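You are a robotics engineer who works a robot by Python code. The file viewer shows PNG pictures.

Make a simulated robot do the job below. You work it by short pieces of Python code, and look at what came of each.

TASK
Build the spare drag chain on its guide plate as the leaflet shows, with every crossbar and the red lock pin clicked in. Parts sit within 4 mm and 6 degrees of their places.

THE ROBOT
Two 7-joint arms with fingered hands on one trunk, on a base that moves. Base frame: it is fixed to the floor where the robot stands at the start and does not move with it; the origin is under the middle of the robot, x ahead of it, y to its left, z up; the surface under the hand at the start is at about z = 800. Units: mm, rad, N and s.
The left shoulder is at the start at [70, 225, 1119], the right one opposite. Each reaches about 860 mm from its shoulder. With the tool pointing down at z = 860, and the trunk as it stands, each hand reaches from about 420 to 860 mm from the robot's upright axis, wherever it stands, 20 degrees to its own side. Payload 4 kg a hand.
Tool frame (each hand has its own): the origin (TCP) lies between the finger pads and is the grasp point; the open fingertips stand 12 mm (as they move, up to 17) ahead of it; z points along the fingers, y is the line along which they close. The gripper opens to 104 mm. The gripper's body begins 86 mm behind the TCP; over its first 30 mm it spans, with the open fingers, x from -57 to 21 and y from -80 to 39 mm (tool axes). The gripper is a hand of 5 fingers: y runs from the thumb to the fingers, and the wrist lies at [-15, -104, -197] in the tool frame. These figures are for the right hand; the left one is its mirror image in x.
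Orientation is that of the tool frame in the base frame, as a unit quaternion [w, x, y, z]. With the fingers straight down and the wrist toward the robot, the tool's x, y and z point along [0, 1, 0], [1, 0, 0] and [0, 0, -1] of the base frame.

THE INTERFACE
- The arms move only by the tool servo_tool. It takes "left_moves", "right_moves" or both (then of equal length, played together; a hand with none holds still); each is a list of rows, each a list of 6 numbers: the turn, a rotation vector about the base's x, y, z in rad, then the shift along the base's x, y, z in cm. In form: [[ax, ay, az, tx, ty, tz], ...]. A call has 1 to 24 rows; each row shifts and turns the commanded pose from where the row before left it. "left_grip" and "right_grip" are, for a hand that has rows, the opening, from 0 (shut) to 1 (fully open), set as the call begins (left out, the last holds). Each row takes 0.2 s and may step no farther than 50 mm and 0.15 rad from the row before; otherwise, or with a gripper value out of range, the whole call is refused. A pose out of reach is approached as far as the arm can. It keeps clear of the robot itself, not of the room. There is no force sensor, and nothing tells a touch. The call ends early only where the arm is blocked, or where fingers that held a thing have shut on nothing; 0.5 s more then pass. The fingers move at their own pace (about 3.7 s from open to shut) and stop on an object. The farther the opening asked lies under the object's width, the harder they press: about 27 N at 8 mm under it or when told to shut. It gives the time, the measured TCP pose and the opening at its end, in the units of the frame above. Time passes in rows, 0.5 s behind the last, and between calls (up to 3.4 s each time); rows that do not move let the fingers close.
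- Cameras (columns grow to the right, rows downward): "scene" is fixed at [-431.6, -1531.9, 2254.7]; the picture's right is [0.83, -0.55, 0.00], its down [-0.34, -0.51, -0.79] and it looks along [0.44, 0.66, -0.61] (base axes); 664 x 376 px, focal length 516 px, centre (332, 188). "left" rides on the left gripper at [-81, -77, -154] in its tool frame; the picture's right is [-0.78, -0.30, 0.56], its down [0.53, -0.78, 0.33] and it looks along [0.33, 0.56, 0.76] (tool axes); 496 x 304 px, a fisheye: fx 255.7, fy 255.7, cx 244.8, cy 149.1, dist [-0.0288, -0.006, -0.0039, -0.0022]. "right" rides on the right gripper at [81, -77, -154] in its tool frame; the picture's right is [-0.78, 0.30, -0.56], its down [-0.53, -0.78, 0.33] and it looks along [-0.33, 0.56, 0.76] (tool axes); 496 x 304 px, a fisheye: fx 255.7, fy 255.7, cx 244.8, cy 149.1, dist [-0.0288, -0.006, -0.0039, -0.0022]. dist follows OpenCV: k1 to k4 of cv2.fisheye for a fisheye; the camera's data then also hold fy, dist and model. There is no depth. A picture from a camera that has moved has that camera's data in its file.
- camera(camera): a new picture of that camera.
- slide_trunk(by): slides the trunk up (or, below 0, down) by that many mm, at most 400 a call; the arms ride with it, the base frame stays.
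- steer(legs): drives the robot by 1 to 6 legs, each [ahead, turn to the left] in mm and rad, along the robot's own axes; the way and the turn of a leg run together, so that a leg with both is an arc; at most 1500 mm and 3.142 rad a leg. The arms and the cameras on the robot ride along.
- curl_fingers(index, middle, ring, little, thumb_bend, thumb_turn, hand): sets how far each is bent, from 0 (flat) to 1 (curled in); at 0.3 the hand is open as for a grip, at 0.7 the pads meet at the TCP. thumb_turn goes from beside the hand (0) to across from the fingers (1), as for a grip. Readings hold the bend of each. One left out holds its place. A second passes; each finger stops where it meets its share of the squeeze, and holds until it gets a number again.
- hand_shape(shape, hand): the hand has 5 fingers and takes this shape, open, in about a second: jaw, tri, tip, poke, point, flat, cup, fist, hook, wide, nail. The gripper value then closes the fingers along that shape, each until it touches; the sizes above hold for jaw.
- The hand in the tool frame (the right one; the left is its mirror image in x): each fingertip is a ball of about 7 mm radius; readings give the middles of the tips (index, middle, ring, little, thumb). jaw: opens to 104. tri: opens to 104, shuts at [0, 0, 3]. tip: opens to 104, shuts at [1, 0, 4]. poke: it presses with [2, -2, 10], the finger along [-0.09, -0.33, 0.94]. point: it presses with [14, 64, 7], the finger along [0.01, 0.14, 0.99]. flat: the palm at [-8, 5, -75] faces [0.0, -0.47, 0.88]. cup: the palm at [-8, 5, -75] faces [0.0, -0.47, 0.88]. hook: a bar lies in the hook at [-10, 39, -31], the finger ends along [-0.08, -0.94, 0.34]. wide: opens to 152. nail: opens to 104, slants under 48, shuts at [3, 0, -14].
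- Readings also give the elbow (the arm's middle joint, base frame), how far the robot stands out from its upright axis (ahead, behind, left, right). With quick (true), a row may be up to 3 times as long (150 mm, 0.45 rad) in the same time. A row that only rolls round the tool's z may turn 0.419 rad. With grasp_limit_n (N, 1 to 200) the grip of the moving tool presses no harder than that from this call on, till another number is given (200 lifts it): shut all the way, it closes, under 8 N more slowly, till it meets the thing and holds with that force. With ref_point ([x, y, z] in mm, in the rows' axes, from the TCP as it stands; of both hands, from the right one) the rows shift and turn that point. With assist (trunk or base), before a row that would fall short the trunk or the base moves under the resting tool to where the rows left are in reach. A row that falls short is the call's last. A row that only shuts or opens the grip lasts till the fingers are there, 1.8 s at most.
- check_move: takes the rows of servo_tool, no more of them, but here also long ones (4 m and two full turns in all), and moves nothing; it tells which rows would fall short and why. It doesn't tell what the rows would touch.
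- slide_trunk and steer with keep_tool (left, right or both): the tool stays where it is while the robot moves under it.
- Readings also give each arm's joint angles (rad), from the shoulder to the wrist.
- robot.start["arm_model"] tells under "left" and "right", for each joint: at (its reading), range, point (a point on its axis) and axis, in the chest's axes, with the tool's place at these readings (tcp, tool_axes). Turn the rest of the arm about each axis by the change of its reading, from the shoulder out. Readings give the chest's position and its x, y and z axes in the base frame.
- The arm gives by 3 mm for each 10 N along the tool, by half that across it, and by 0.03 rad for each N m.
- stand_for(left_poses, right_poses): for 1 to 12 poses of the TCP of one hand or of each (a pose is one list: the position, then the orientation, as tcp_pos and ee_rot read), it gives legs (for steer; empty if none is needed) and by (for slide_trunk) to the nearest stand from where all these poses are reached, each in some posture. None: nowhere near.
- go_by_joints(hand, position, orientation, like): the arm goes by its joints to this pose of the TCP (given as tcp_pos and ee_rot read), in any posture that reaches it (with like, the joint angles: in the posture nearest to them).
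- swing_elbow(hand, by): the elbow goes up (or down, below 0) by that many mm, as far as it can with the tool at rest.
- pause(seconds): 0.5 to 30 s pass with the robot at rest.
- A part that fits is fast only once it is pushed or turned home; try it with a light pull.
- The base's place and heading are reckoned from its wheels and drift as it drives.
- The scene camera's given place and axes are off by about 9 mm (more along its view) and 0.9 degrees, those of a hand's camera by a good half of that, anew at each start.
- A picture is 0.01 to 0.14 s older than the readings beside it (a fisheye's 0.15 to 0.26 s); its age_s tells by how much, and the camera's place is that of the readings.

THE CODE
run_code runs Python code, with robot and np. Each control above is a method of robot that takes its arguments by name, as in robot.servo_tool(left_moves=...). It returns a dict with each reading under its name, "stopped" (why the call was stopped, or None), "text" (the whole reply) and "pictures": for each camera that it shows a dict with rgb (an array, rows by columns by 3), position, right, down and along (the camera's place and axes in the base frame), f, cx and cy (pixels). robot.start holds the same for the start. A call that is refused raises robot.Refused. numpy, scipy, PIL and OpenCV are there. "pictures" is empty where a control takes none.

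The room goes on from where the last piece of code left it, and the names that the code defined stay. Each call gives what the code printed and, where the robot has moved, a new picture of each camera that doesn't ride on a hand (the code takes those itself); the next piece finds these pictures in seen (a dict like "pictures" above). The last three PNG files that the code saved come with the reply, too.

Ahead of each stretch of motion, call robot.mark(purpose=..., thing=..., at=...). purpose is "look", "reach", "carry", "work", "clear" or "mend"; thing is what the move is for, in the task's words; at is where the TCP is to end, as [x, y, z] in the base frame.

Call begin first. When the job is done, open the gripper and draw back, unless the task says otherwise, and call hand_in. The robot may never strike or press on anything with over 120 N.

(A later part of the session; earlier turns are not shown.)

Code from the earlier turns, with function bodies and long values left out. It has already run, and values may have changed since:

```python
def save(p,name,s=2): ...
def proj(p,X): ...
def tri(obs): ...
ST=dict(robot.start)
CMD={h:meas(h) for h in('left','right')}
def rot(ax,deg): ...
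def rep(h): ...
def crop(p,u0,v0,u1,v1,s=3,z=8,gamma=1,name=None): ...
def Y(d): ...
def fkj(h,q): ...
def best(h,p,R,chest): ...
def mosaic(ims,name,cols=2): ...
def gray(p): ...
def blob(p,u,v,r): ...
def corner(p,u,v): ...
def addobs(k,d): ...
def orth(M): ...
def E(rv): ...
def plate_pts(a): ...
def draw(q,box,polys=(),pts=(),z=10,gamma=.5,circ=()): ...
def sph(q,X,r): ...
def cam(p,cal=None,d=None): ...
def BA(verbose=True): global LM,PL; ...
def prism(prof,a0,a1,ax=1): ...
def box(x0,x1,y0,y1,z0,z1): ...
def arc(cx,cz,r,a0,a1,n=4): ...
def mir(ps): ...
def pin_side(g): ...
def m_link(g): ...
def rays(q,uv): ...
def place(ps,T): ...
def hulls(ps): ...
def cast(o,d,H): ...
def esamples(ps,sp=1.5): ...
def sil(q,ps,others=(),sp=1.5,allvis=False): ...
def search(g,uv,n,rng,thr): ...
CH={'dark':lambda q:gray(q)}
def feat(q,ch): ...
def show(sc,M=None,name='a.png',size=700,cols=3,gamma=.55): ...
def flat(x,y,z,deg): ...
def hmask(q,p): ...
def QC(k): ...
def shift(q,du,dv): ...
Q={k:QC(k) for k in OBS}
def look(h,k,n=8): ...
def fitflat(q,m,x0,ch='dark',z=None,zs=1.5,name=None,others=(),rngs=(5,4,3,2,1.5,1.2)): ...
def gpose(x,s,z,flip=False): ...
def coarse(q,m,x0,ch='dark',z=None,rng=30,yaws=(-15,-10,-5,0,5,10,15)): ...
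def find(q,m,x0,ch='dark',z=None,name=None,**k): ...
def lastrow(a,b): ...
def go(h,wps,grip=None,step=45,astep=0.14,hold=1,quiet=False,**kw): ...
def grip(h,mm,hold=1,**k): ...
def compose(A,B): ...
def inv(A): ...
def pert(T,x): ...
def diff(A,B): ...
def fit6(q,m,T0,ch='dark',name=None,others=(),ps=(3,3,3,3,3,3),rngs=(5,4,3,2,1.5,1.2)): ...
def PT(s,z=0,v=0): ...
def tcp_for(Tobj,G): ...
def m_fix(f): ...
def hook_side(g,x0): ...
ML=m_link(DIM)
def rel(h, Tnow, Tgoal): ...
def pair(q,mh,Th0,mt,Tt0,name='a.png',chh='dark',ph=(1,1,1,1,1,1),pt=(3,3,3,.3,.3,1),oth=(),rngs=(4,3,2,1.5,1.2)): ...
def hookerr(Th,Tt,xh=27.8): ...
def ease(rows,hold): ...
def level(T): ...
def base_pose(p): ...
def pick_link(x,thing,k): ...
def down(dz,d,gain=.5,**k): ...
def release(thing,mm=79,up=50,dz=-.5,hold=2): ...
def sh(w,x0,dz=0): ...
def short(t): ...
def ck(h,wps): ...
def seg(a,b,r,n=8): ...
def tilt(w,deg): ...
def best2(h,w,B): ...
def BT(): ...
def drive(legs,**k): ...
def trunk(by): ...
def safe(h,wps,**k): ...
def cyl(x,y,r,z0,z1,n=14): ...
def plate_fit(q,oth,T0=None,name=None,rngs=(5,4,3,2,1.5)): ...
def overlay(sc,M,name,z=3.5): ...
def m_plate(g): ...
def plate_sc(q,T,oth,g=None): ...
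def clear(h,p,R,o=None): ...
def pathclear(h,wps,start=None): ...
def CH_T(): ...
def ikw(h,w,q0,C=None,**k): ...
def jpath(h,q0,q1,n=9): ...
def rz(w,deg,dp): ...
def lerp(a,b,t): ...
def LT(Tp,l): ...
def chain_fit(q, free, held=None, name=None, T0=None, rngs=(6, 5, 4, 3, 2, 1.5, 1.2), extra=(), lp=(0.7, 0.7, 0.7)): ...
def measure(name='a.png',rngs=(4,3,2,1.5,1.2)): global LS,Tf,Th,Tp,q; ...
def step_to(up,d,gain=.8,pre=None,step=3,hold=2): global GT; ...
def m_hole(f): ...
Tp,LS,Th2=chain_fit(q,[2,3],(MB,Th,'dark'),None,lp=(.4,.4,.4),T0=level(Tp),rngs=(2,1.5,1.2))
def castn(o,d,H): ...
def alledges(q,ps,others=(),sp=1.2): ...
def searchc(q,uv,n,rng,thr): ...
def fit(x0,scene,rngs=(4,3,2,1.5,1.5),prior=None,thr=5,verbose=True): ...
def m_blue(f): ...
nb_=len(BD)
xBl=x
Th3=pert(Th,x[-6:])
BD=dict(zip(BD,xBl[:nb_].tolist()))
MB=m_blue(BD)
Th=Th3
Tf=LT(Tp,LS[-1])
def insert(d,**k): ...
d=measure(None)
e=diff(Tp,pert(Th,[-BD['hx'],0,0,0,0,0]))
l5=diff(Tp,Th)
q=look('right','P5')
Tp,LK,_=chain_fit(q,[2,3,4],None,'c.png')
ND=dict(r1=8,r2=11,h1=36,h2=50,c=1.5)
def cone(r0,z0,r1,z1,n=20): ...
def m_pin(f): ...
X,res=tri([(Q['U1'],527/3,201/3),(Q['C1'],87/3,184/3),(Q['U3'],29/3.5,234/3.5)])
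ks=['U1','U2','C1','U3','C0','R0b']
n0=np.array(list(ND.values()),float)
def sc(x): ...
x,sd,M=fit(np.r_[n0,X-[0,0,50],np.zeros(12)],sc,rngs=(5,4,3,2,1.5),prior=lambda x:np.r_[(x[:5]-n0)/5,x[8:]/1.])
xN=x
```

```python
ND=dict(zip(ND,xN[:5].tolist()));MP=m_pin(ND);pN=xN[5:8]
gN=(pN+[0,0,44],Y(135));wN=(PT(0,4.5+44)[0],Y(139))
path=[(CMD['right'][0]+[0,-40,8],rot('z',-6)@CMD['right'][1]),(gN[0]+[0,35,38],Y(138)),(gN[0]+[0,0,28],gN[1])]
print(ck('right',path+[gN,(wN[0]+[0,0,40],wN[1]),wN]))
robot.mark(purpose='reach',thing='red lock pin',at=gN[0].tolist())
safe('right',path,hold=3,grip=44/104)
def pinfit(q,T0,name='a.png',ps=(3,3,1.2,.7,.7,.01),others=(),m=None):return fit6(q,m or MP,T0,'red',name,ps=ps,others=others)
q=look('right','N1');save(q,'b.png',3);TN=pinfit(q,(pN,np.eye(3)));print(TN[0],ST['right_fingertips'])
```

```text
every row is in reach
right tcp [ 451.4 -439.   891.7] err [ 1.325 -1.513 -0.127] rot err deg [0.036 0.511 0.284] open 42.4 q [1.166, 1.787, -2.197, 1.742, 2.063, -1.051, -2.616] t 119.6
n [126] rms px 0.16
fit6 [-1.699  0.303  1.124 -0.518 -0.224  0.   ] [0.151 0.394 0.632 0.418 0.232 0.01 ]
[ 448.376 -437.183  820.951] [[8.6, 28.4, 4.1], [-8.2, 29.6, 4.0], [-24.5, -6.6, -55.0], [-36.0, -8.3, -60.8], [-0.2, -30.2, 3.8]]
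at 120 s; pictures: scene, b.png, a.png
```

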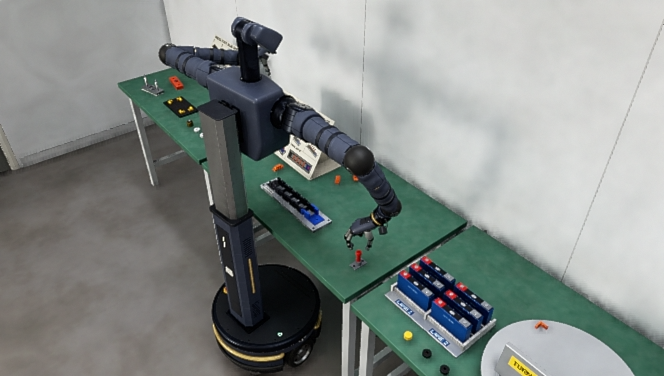

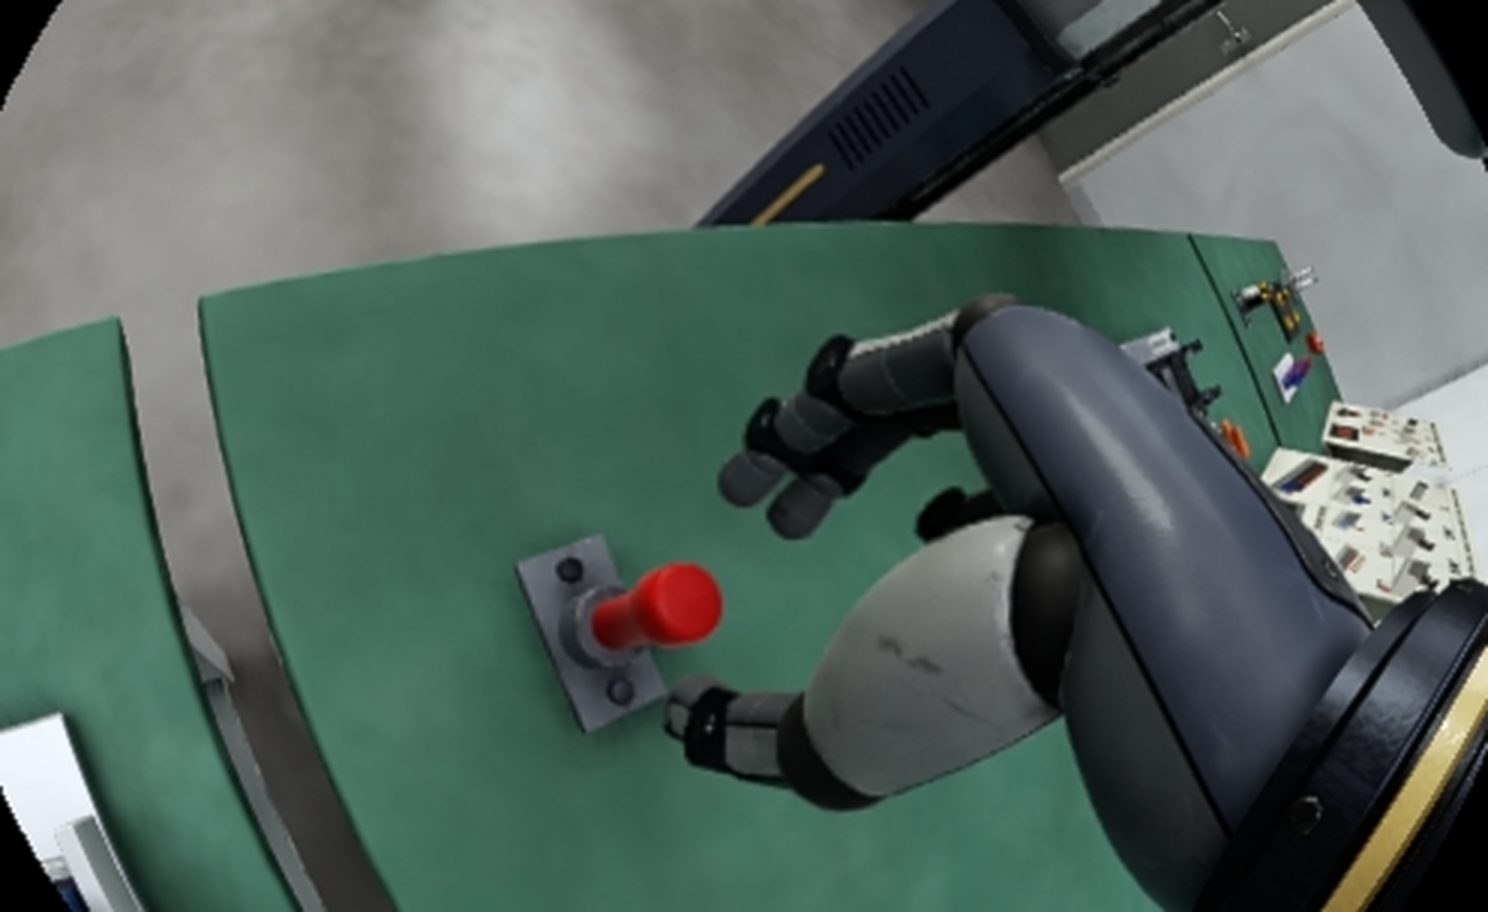

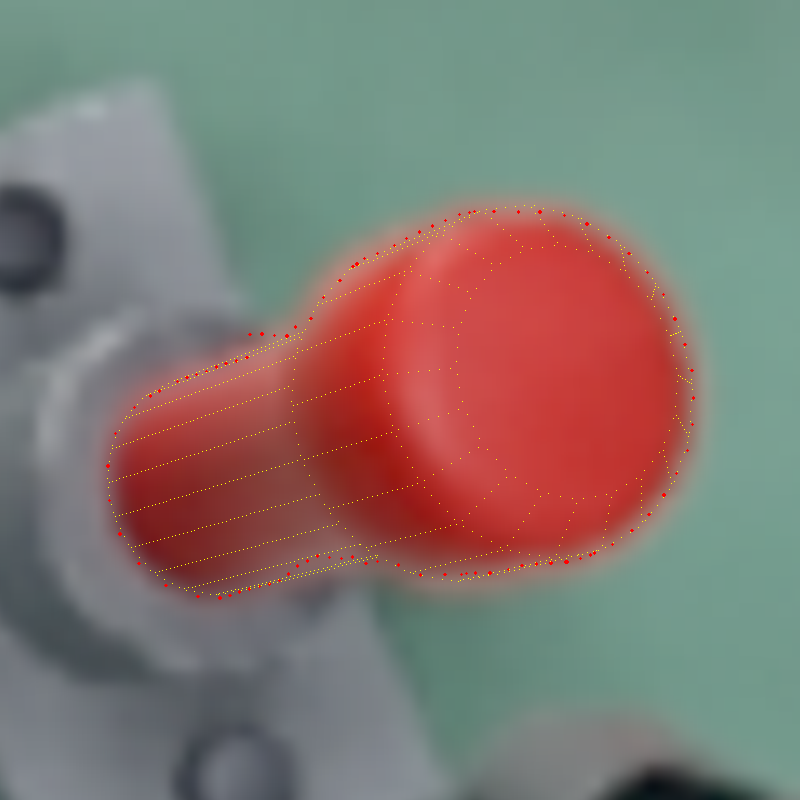

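```python
c=pert(TN,[0,0,40,0,0,0])[0];gN=(np.array([c[0],c[1],863.7]),Y(135))
robot.mark(purpose='reach',thing='red lock pin',at=gN[0].tolist())
go('right',[gN],step=14,hold=2)
q=look('right','N2');TN=pinfit(q,(TN[0],np.eye(3)),None);GN_=compose(inv(q['T']),TN);print('head in tool',pert(GN_,[0,0,40,0,0,0])[0])
assert np.hypot(*pert(GN_,[0,0,40,0,0,0])[0][:2])<3
grip('right',7,hold=2)
robot.mark(purpose='carry',thing='red lock pin',at=wN[0].tolist())
go('right',[(gN[0]+[0,0,21],None,7),(gN[0]+[0,8,40],None,20)],hold=1)
q=look('right','N3');save(q,'b.png',3);TN=pinfit(q,compose(q['T'],GN_),ps=(3,3,1,4,4,.01));GT=compose(inv(q['T']),TN);print(pert(GT,[0,0,40,0,0,0])[0],GT[0],ST['right_fingertips'])
```

```text
right tcp [ 450.4 -438.2  863.2] err [ 2.181 -1.378 -0.5  ] rot err deg [0.036 0.511 0.284] open 42.4 q [1.147, 1.693, -2.281, 1.674, 2.142, -0.955, -2.677] t 120.9
n [146] rms px 0.14
fit6 [ 0.469 -0.521  1.168 -0.177 -0.288  0.   ] [0.15  0.352 0.48  0.396 0.227 0.01 ]
head in tool [ 0.347 -0.336  1.481]
grip None 15.4 [[6.8, 14.6, 3.4], [-9.8, 14.3, 3.2], [-23.8, -6.7, -62.2], [-36.1, -7.7, -68.3], [-0.5, -13.3, 1.8]] 122.4
right tcp [ 451.2 -429.9  903. ] err [ 2.981 -1.078 -0.7  ] rot err deg [-0.07   0.467  0.284] open 15.3 q [1.077, 1.815, -2.094, 1.805, 2.049, -1.052, -2.58] t 124.2
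n [68] rms px 0.13
fit6 [ 0.585  2.217  1.246 -1.681 -3.697 -0.   ] [0.077 0.373 0.649 0.565 0.226 0.01 ]
[-0.642  3.478  0.362] [-1.756  0.514 40.237] [[6.8, 14.6, 3.4], [-9.8, 14.3, 3.2], [-25.4, -5.0, -64.7], [-36.5, -6.4, -70.2], [-0.5, -13.3, 1.8]]
at 124 s; pictures: scene, b.png, a.png
```

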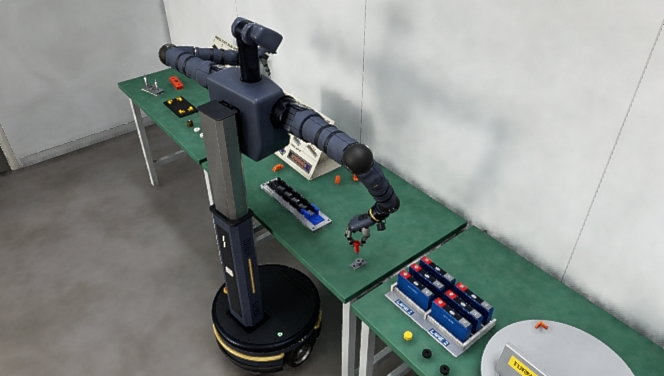

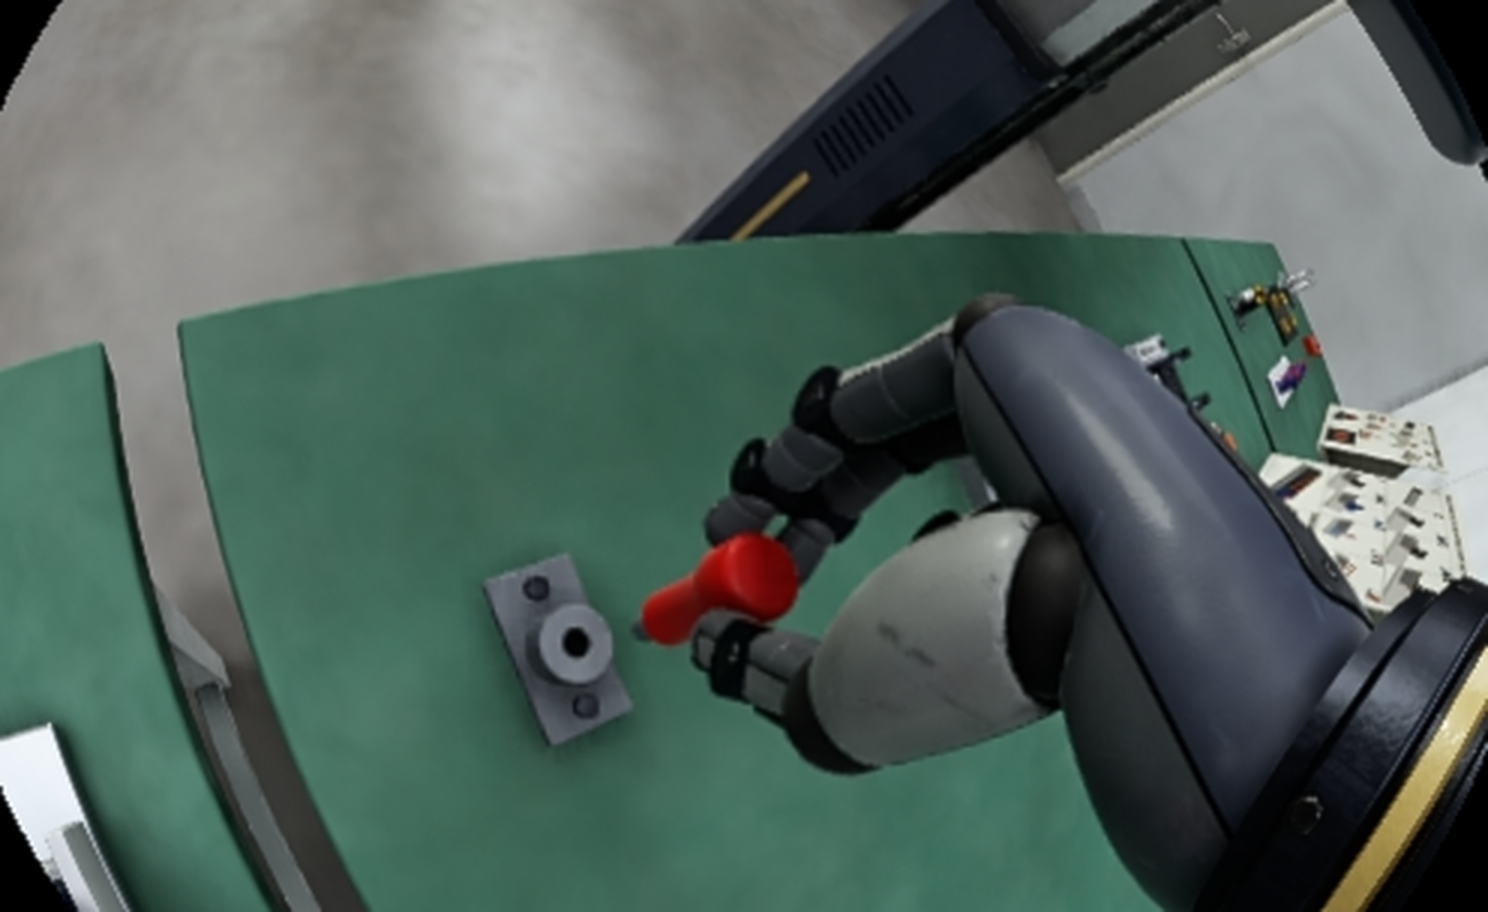

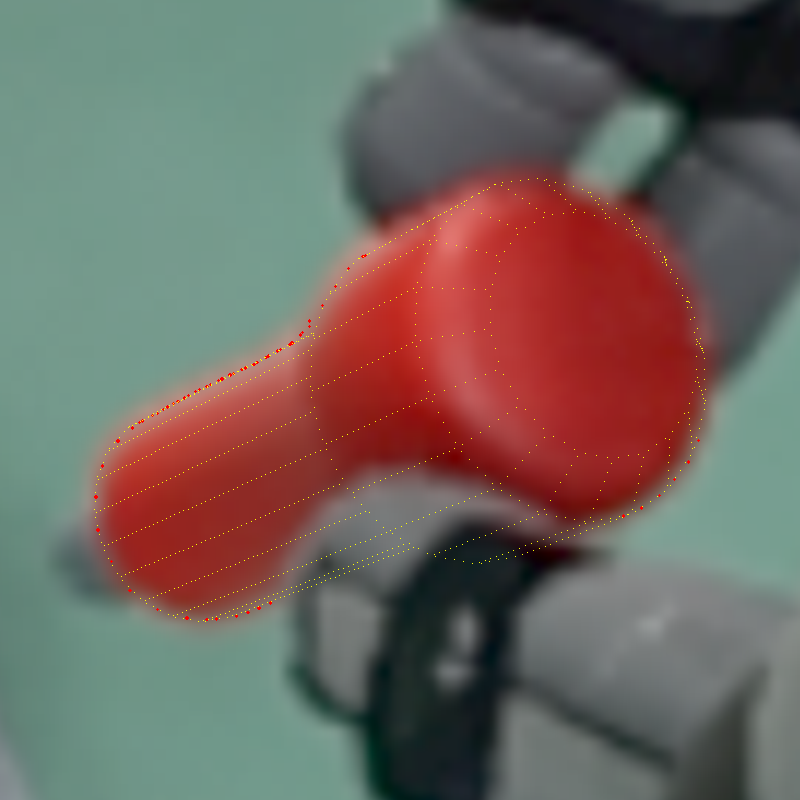

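```python
ND.update(c2=2.);ND['h1']=32
def m_pin(f):return [cone(f['r1'],0,f['r1'],f['h1']+.5),cone(f['r2']-f['c2'],f['h1'],f['r2'],f['h1']+f['c2']),cone(f['r2'],f['h1']+f['c2'],f['r2'],f['h2']-f['c']),cone(f['r2'],f['h2']-f['c'],f['r2']-f['c'],f['h2'])]
CH['red']=lambda q:np.asarray(q['rgb']).astype(np.float32)@np.array([-.6,.5,.1],np.float32)
def nomask(q,thumb=True):
    q=dict(q);q.pop(('F','red'),None);m=np.zeros_like(q['mask'])
    if thumb:m[201:,229:]=1
    q['mask']=m;feat(q,'red');return q
ks=['U1','U2','C1','U3','N1','N2'];qs=[nomask(Q[k],False) for k in ks];n0=np.array(list(ND.values()),float)
def sc(x):
    m=m_pin(dict(zip(ND,x)));return [(q_,place(m,(x[6:9]+x[9+3*i:12+3*i],np.eye(3))),[],'red') for i,q_ in enumerate(qs)]
x,sd,M=fit(np.r_[n0,449,-437.3,819.5,np.zeros(18)],sc,rngs=(5,4,3,2,1.5),prior=lambda x:np.r_[(x[:6]-n0)/[2,2,3,3,.7,.7],x[9:]/1.]);print(x,sd[:9]);ND=dict(zip(ND,x[:6].tolist()));MP=m_pin(ND)
GN_=compose(inv(Q['N2']['T']),(x[6:9]+x[-3:],np.eye(3)));print('shoulder in tool',GN_[0])
q=nomask(Q['N3']);TN=pinfit(q,pert(compose(q['T'],GN_),[0,0,1,0,0,0]),ps=(3,3,.5,4,4,.01));GT=compose(inv(q['T']),TN);print(pert(GT,[0,0,40,0,0,0])[0],GT[0])
def upright(G,yaw):
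    R=Y(yaw);a=R@G[1][:,2];v=np.cross(a,[0,0,1]);return E(v/np.linalg.norm(v)*np.arcsin(np.linalg.norm(v)))@R
Rw=upright(GT,139);w=(PT(.4,4.5+15+9,-.8)[0]-Rw@GT[0],Rw);print(w[0])
safe('right',[(w[0]+[1,-25,10],Rw),w+(13,)],hold=2)
q=look('right','N4');save(q,'b.png',3)
```

```text
n [166, 162, 162, 136, 134, 149] rms px 0.12
[   7.984   10.814   31.723   48.06     2.36     1.985  448.363 -436.792  819.261    0.553    0.687   -0.345    0.794    0.201   -1.104   -0.814   -1.095
   -0.906   -0.666    0.298   -0.354   -0.086   -0.109    1.263    0.219    0.019    1.446] [0.051 0.046 0.772 0.571 0.464 0.682 0.498 0.476 0.806]
shoulder in tool [-0.253  0.195 42.894]
n [115] rms px 0.16
fit6 [ 0.832  2.219  0.283 -2.48  -4.582 -0.   ] [0.082 0.304 0.452 0.47  0.184 0.01 ]
[-1.308  4.738  1.784] [-2.409  1.175 41.609]
[ 451.255 -151.224  884.92 ]
right tcp [ 453.4 -151.6  884. ] err [ 2.145 -0.376 -0.92 ] rot err deg [0.139 0.303 0.229] open 14.0 q [1.031, 1.208, -2.08, 2.166, 1.682, -0.716, -1.611] t 127.1
at 127 s; pictures: scene, a.png, b.png
```

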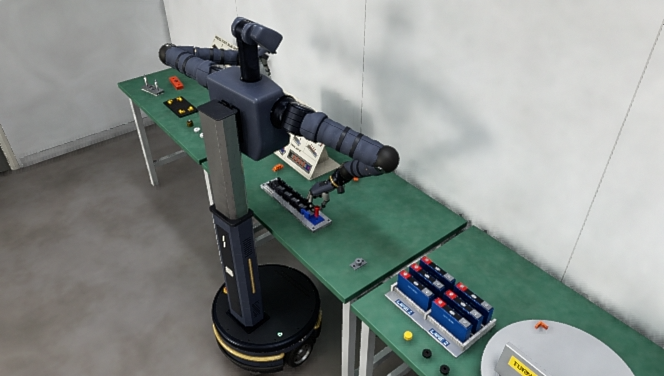

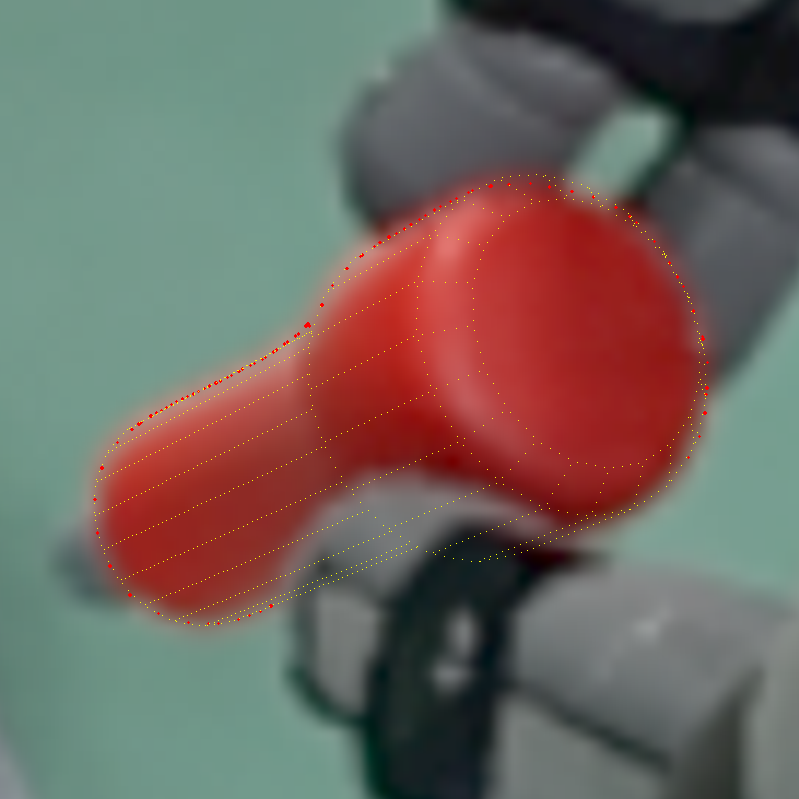

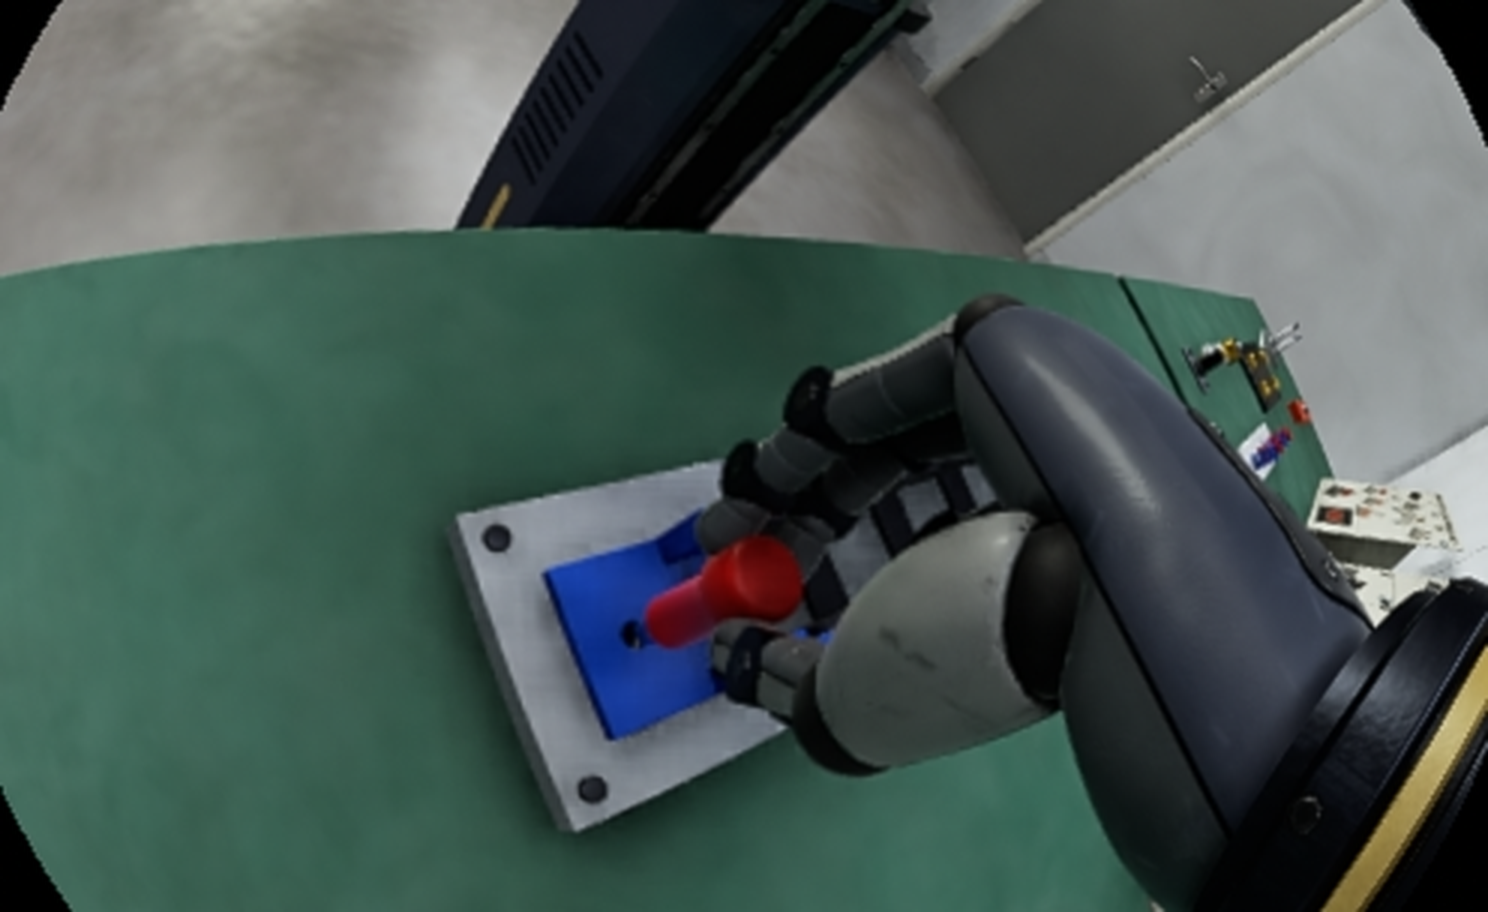

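```python
print(ST['right_fingertips'])
def pinmeas(k,name='a.png'):
    global q,TN,Tp,GT,LS
    q=Q[k];q2=nomask(q);q2['mask'][:]=0;q2['mask'][204:,234:]=1
    TN=pinfit(q2,compose(q['T'],GT),None,ps=(2,2,.5,3,3,.01));GT=compose(inv(q['T']),TN);print('in tool',pert(GT,[0,0,40,0,0,0])[0],GT[0])
    full=MP+[cone(4,-13,4,0),cone(2.5,-15,4,-13)]
    Tp,LS,_=chain_fit(q,[4],None,None,extra=[(full,compose(inv(PT(0)),TN))],lp=(.5,.5,.5))
    hb=pert(LT(Tp,LS[4]),[-BD['hx'],0,BD['fh'],0,0,0]);L=compose(inv(Tp),TN)
    print('bracket hole',diff(Tp,hb)[:3],'shoulder',L[0],'tip',pert(L,[0,0,-15,0,0,0])[0],'axis deg',np.degrees(L[1][:2,2]))
    bx=(195,165,280,235);im=draw(q,bx,pts=[(sil(q,place(full,TN),[],.7,True),(255,255,0))],polys=[(proj(q,place([cyl(0,0,4.6,0,0,24)],hb)[0][:24]),(0,255,0))],z=11,gamma=.6)
    mosaic([im,draw(q,bx,z=11,gamma=.6)],name);return L
L=pinmeas('N4')
```

```text
[[9.2, 12.6, 2.7], [-9.8, 15.4, 2.7], [-25.0, -4.2, -66.0], [-37.2, -4.7, -69.7], [-4.3, -14.0, 2.0]]
n [120] rms px 0.13
fit6 [ 0.989  0.579  0.159 -0.419  0.133 -0.   ] [0.093 0.347 0.47  0.528 0.238 0.01 ]
in tool [-2.684  4.603  1.575] [-3.512  0.9   41.395]
n [244, 39, 0, 0, 4, 28, 15, 207] rms px 0.18
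plate [-0.079 -0.796  1.685  0.112  0.113  0.206] [0.11  0.046 0.121 0.196 0.099 0.052]
links [ 0.   -0.    0.   -0.   -0.03  0.01 -0.09 -0.04 -0.    0.13 -0.01  0.02  0.56 -0.39 -0.03] [0.113 0.116 0.152]
bracket hole [ 1.34  -1.042  4.485] shoulder [ 0.934 -1.297 26.801] tip [ 0.866 -1.268 11.802] axis deg [ 0.258 -0.109]
at 127 s; pictures: a.png
```

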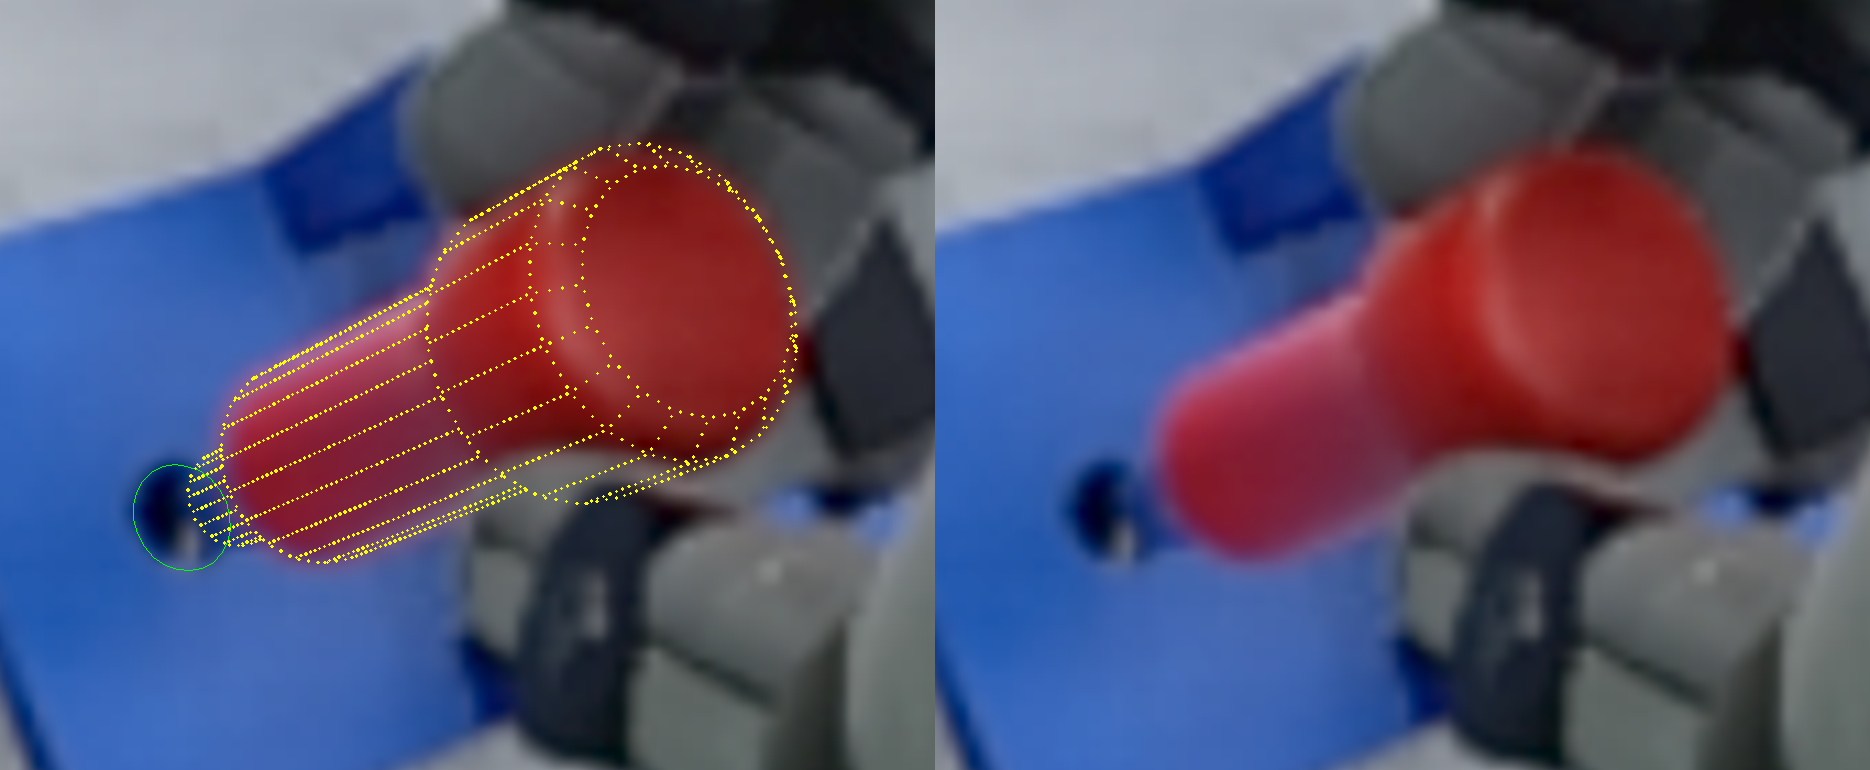

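```python
def pinto(s,v,z):
    tip=pert(L,[0,0,-15,0,0,0])[0];return (CMD['right'][0]+level(Tp)[1]@(np.array([s,v,z])-[tip[0],tip[1],L[0][2]]),None)
robot.mark(purpose='carry',thing='red lock pin',at=pinto(0,0,4.5)[0].tolist())
go('right',[pinto(.9,-.7,22)+(5,),pinto(.8,-.6,18)+(2,),pinto(.2,-.1,16.5)+(2,),pinto(.1,0,11)+(2,)],hold=2)
look('right','N5');print(ST['right_fingertips']);L=pinmeas('N5')
```

```text
right tcp [ 453.7 -151.1  876.7] err [3.658 0.975 7.581] rot err deg [0.243 0.35  0.226] open 15.5 q [1.009, 1.19, -2.079, 2.14, 1.686, -0.7, -1.623] t 129.2
[[8.8, 13.3, 2.8], [-9.5, 14.1, 1.6], [-25.0, -4.2, -66.0], [-37.2, -4.7, -69.7], [-2.1, -13.3, 1.5]]
n [97] rms px 0.13
fit6 [-2.241 -1.432  0.221 -0.737  2.468  0.   ] [0.115 0.401 0.475 0.612 0.237 0.01 ]
in tool [-1.664  4.34   1.39 ] [-0.913  1.492 41.282]
n [233, 39, 0, 0, 0, 25, 16, 190] rms px 0.18
plate [-1.596 -0.088 -4.463  0.059  0.19   0.23 ] [0.11  0.047 0.123 0.198 0.092 0.058]
links [-0.   -0.   -0.   -0.    0.    0.   -0.1  -0.03  0.    0.14 -0.    0.02  0.45 -0.39 -0.09] [0.112 0.118 0.155]
bracket hole [ 1.237 -1.009  4.485] shoulder [ 0.511  1.152 19.086] tip [0.278 1.843 4.104] axis deg [ 0.888 -2.64 ]
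at 129 s; pictures: scene, a.png
```

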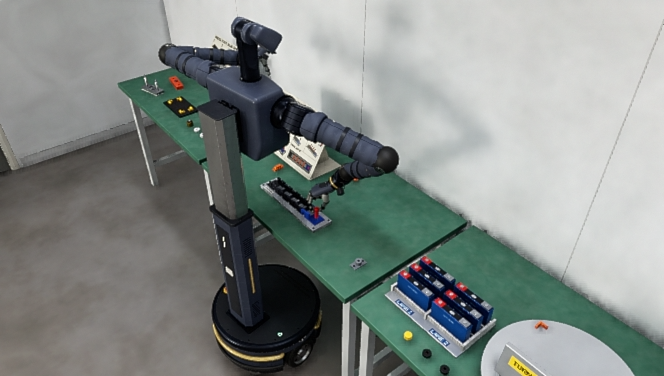

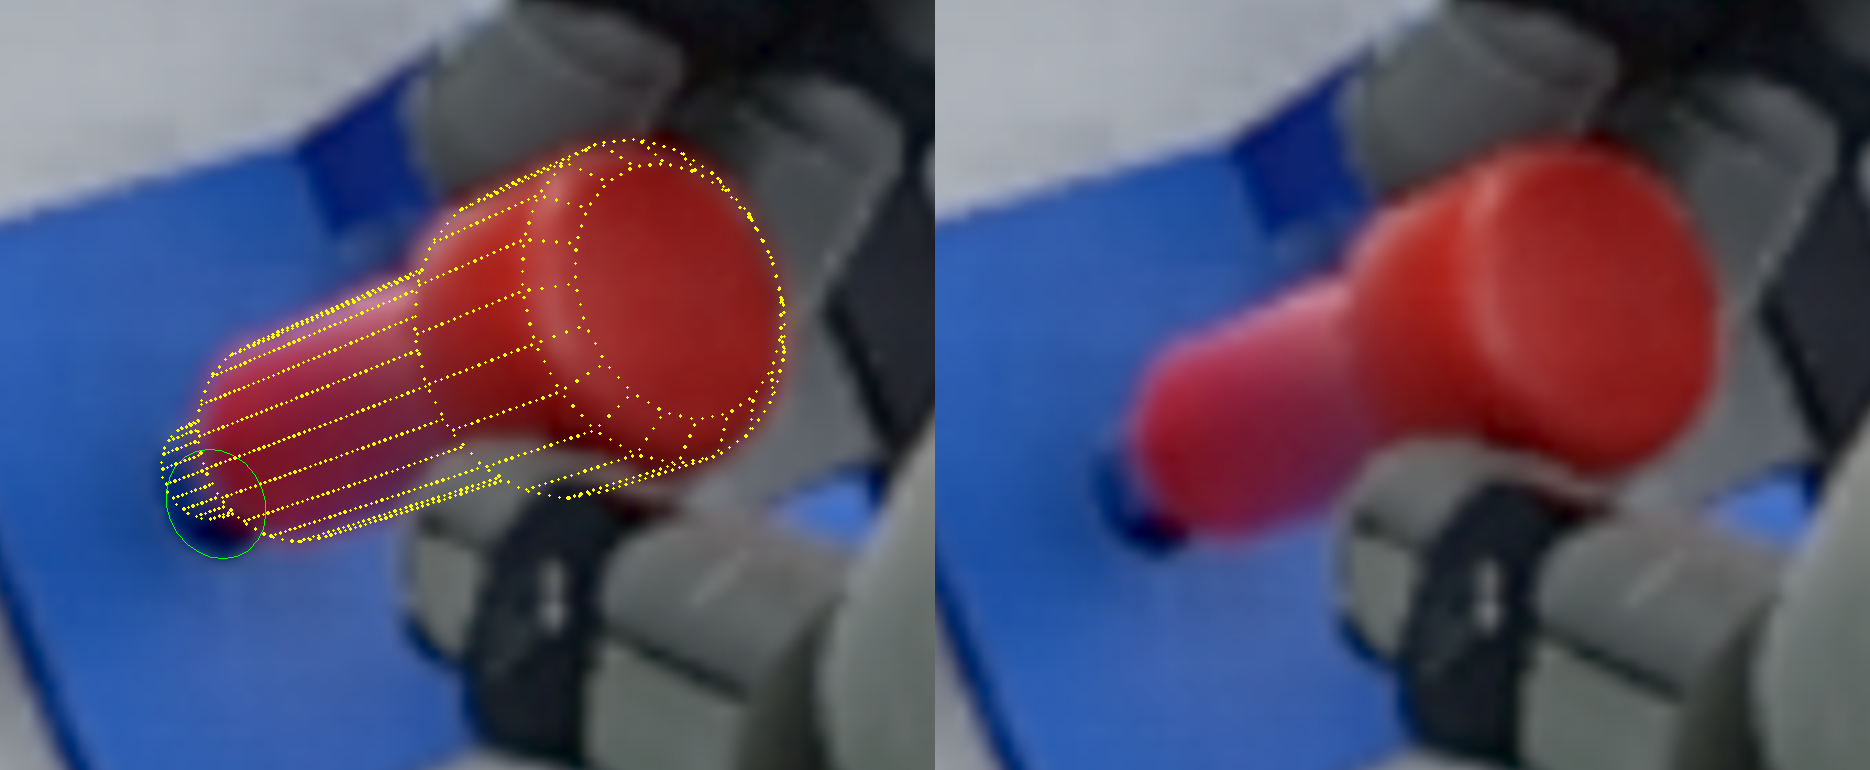

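```python
robot.mark(purpose='mend',thing='red lock pin',at=(CMD['right'][0]+[2,1,-6]).tolist())
c=CMD['right'][0];sv=level(Tp)[1]@np.array([.7,-2.3,0])
go('right',[(c+[0,0,10],None,6),(c+sv+[0,0,11],None)],hold=2)
look('right','N6');print(ST['right_fingertips']);L=pinmeas('N6')
```

```text
right tcp [ 455.2 -151.3  880.3] err [ 2.912 -0.081  0.181] rot err deg [0.092 0.407 0.233] open 15.0 q [1.018, 1.199, -2.072, 2.152, 1.682, -0.714, -1.614] t 130.3
[[8.5, 15.6, 3.8], [-9.1, 14.6, 3.1], [-25.0, -4.2, -66.0], [-37.2, -4.7, -69.7], [-1.6, -13.2, 1.6]]
n [117] rms px 0.11
fit6 [ 1.237  0.926  0.265  2.265 -2.542  0.   ] [0.092 0.384 0.464 0.546 0.197 0.01 ]
in tool [-0.826  4.273  1.175] [-2.447  1.285 41.03 ]
n [246, 39, 0, 0, 2, 27, 20, 196] rms px 0.18
plate [-0.467 -1.123  1.088  0.073  0.187  0.177] [0.107 0.046 0.122 0.192 0.095 0.052]
links [-0.    0.    0.   -0.   -0.    0.   -0.1  -0.01  0.    0.19  0.02  0.02  0.44 -0.43 -0.19] [0.109 0.116 0.151]
bracket hole [ 1.224 -1.005  4.485] shoulder [ 0.773 -1.167 23.244] tip [ 1.122 -1.139  8.248] axis deg [-1.331 -0.108]
at 130 s; pictures: scene, a.png
```

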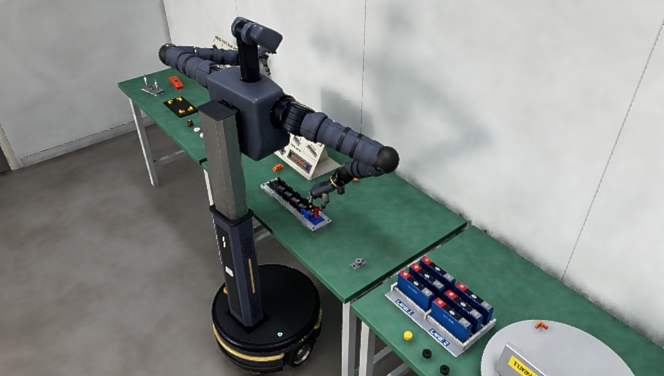

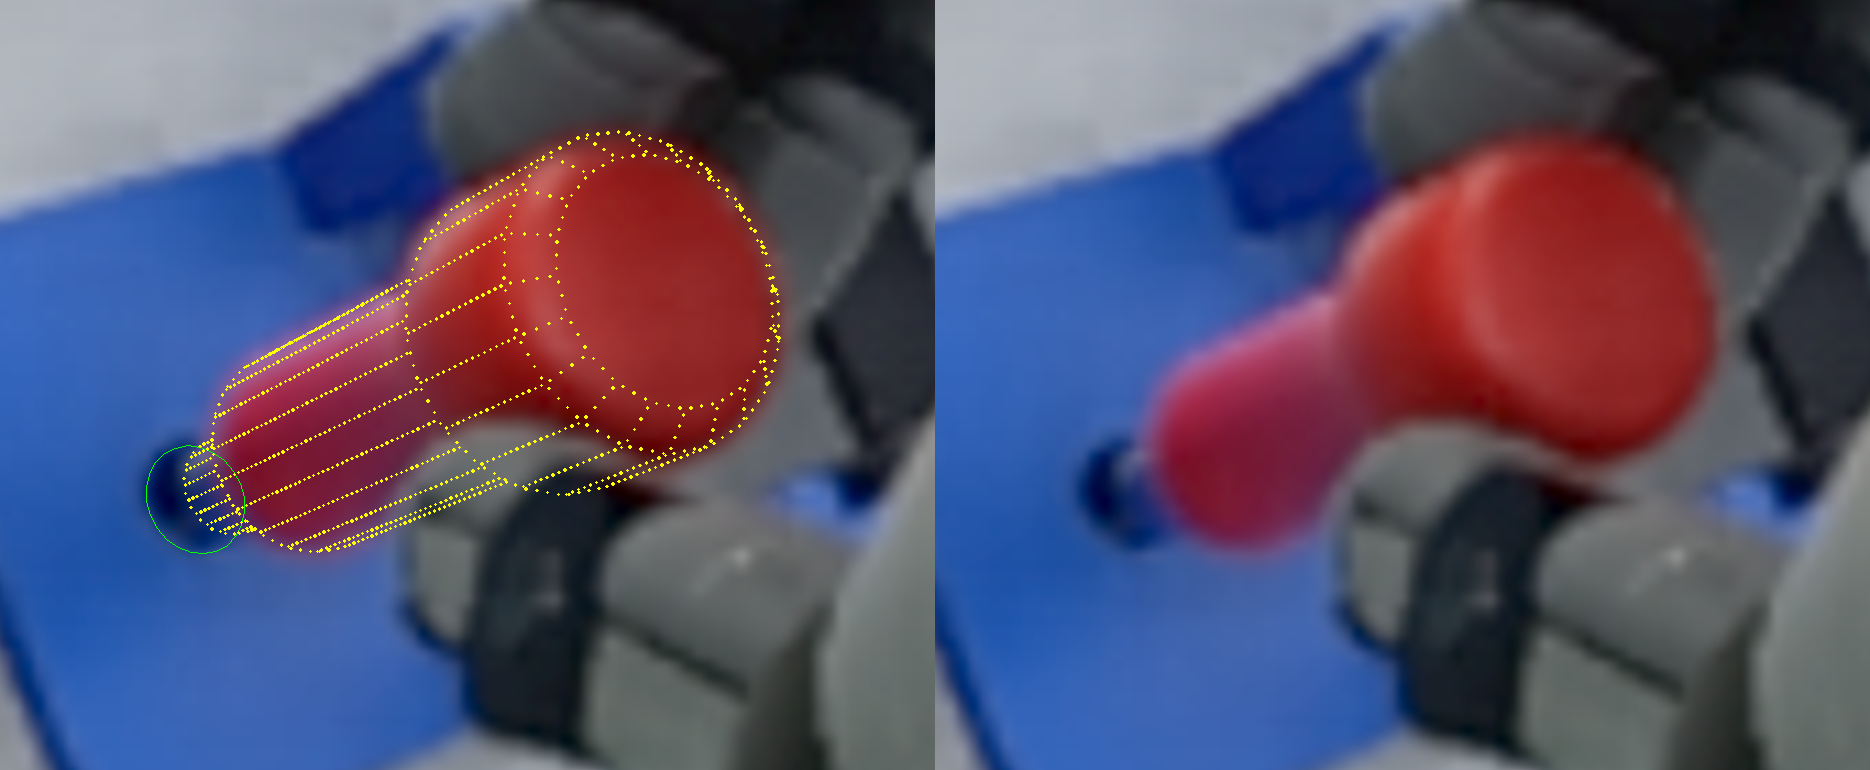

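```python
robot.mark(purpose='carry',thing='red lock pin',at=(CMD['right'][0]+[0,0,-19]).tolist())
go('right',[(CMD['right'][0]+[0,0,-6.5],None,4)],hold=2)
look('right','N7');print(ST['right_fingertips']);L=pinmeas('N7')
```

```text
right tcp [ 454.7 -151.3  874. ] err [ 2.412 -0.081  0.381] rot err deg [0.092 0.407 0.233] open 15.0 q [1.002, 1.185, -2.072, 2.131, 1.688, -0.703, -1.628] t 131.2
[[8.5, 15.6, 3.8], [-9.1, 14.6, 3.1], [-25.0, -4.2, -66.0], [-37.2, -4.7, -69.7], [-1.6, -13.2, 1.6]]
n [119] rms px 0.12
fit6 [ 0.15  -0.162  0.299 -0.221 -0.118  0.   ] [0.101 0.391 0.465 0.605 0.202 0.01 ]
in tool [-0.856  4.243  0.872] [-2.425  1.087 40.716]
n [231, 39, 0, 0, 0, 29, 19, 184] rms px 0.18
plate [-0.428 -0.888  1.387 -0.034  0.156  0.141] [0.109 0.046 0.121 0.2   0.093 0.055]
links [-0.   -0.   -0.    0.    0.   -0.   -0.12 -0.03  0.02  0.22  0.    0.02  0.37 -0.66  0.04] [0.111 0.122 0.154]
bracket hole [ 1.156 -1.351  4.485] shoulder [ 0.604 -1.492 16.777] tip [ 0.886 -1.467  1.78 ] axis deg [-1.079 -0.097]
at 131 s; pictures: scene, a.png
```

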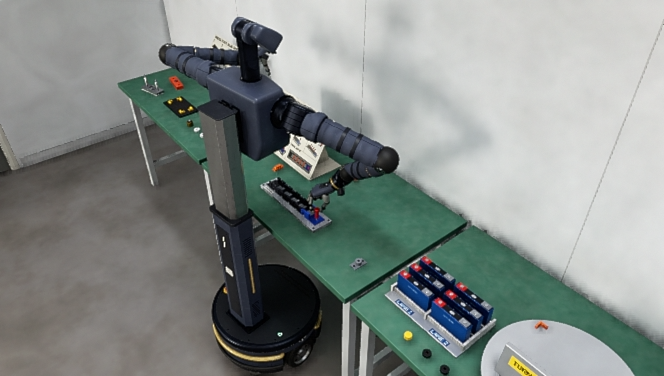

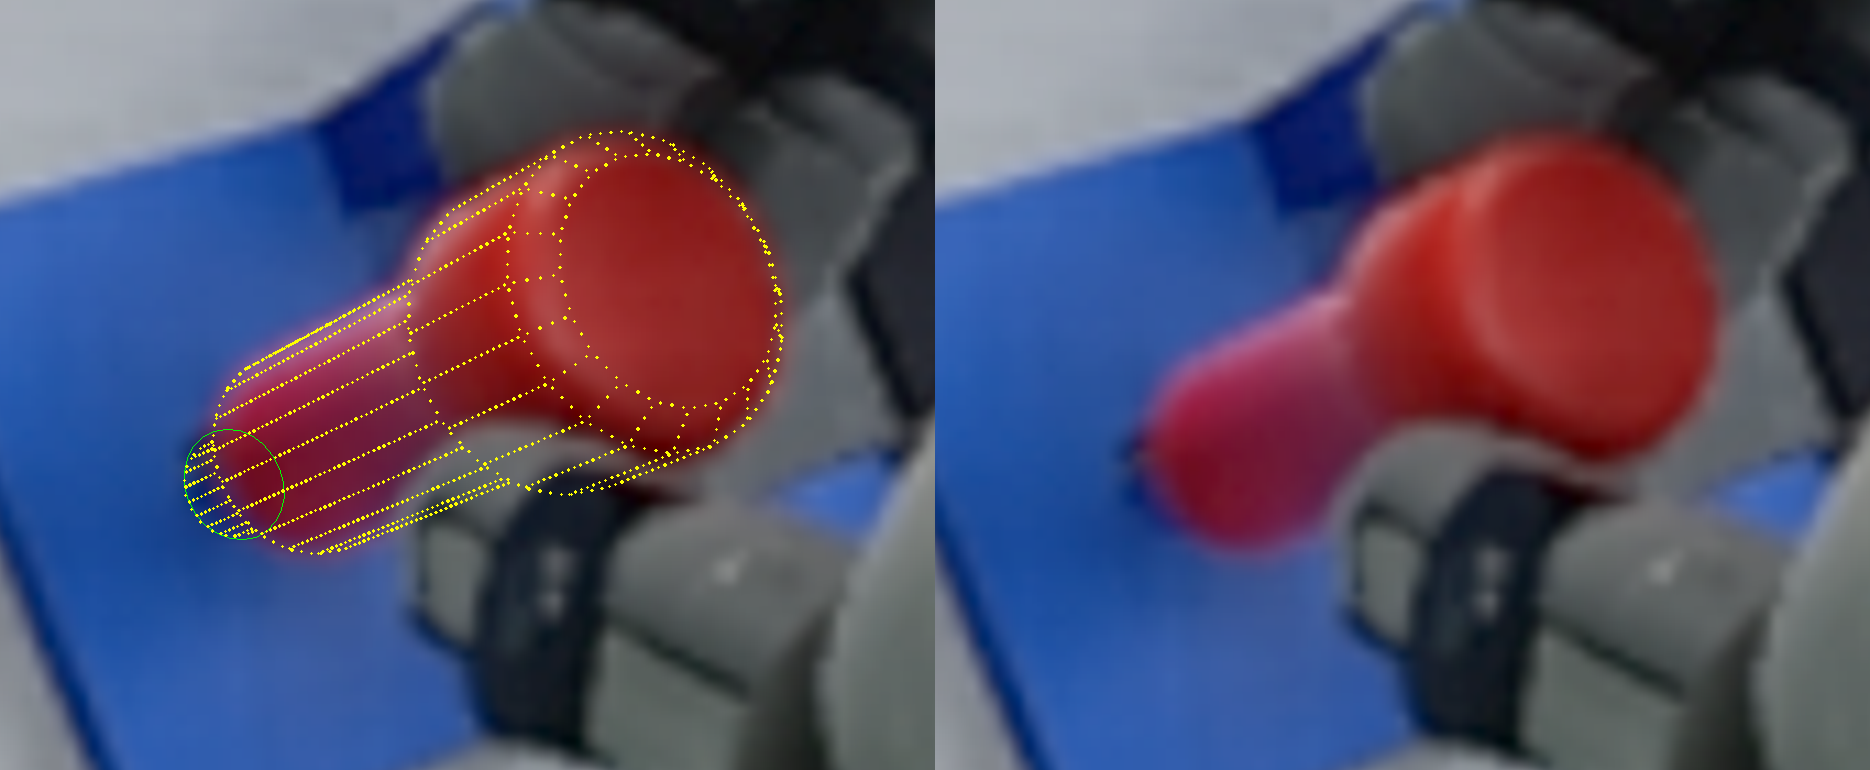

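```python
go('right',[pinto(-.05,.1,16.6),pinto(-.05,.1,15.6),pinto(-.05,.1,11.5)+(2.1,)],hold=2)
look('right','N8');print(ST['right_fingertips']);L=pinmeas('N8')
```

```text
right tcp [ 452.6 -153.3  868.3] err [ 1.813 -1.042 -0.041] rot err deg [0.355 0.397 0.374] open 15.0 q [0.988, 1.178, -2.072, 2.119, 1.688, -0.693, -1.639] t 132.5
[[8.5, 15.6, 3.8], [-9.1, 14.6, 3.1], [-25.0, -4.2, -66.0], [-37.2, -4.7, -69.7], [-1.6, -13.2, 1.6]]
n [119] rms px 0.11
fit6 [-0.109  0.073  0.336  0.175  0.079  0.   ] [0.099 0.358 0.463 0.535 0.205 0.01 ]
in tool [-0.77   4.272  0.541] [-2.387  1.241 40.393]
n [221, 39, 0, 0, 0, 26, 19, 175] rms px 0.18
plate [-0.934 -0.818  0.093  0.075  0.072  0.2  ] [0.105 0.05  0.118 0.209 0.093 0.059]
links [-0.   -0.   -0.   -0.    0.    0.   -0.09 -0.09  0.03  0.15  0.    0.   -0.18  0.36 -1.27] [0.104 0.124 0.157]
bracket hole [0.61  0.348 4.485] shoulder [ 0.139  0.269 13.051] tip [ 0.466  0.284 -1.945] axis deg [-1.249 -0.06 ]
at 133 s; pictures: scene, a.png
```

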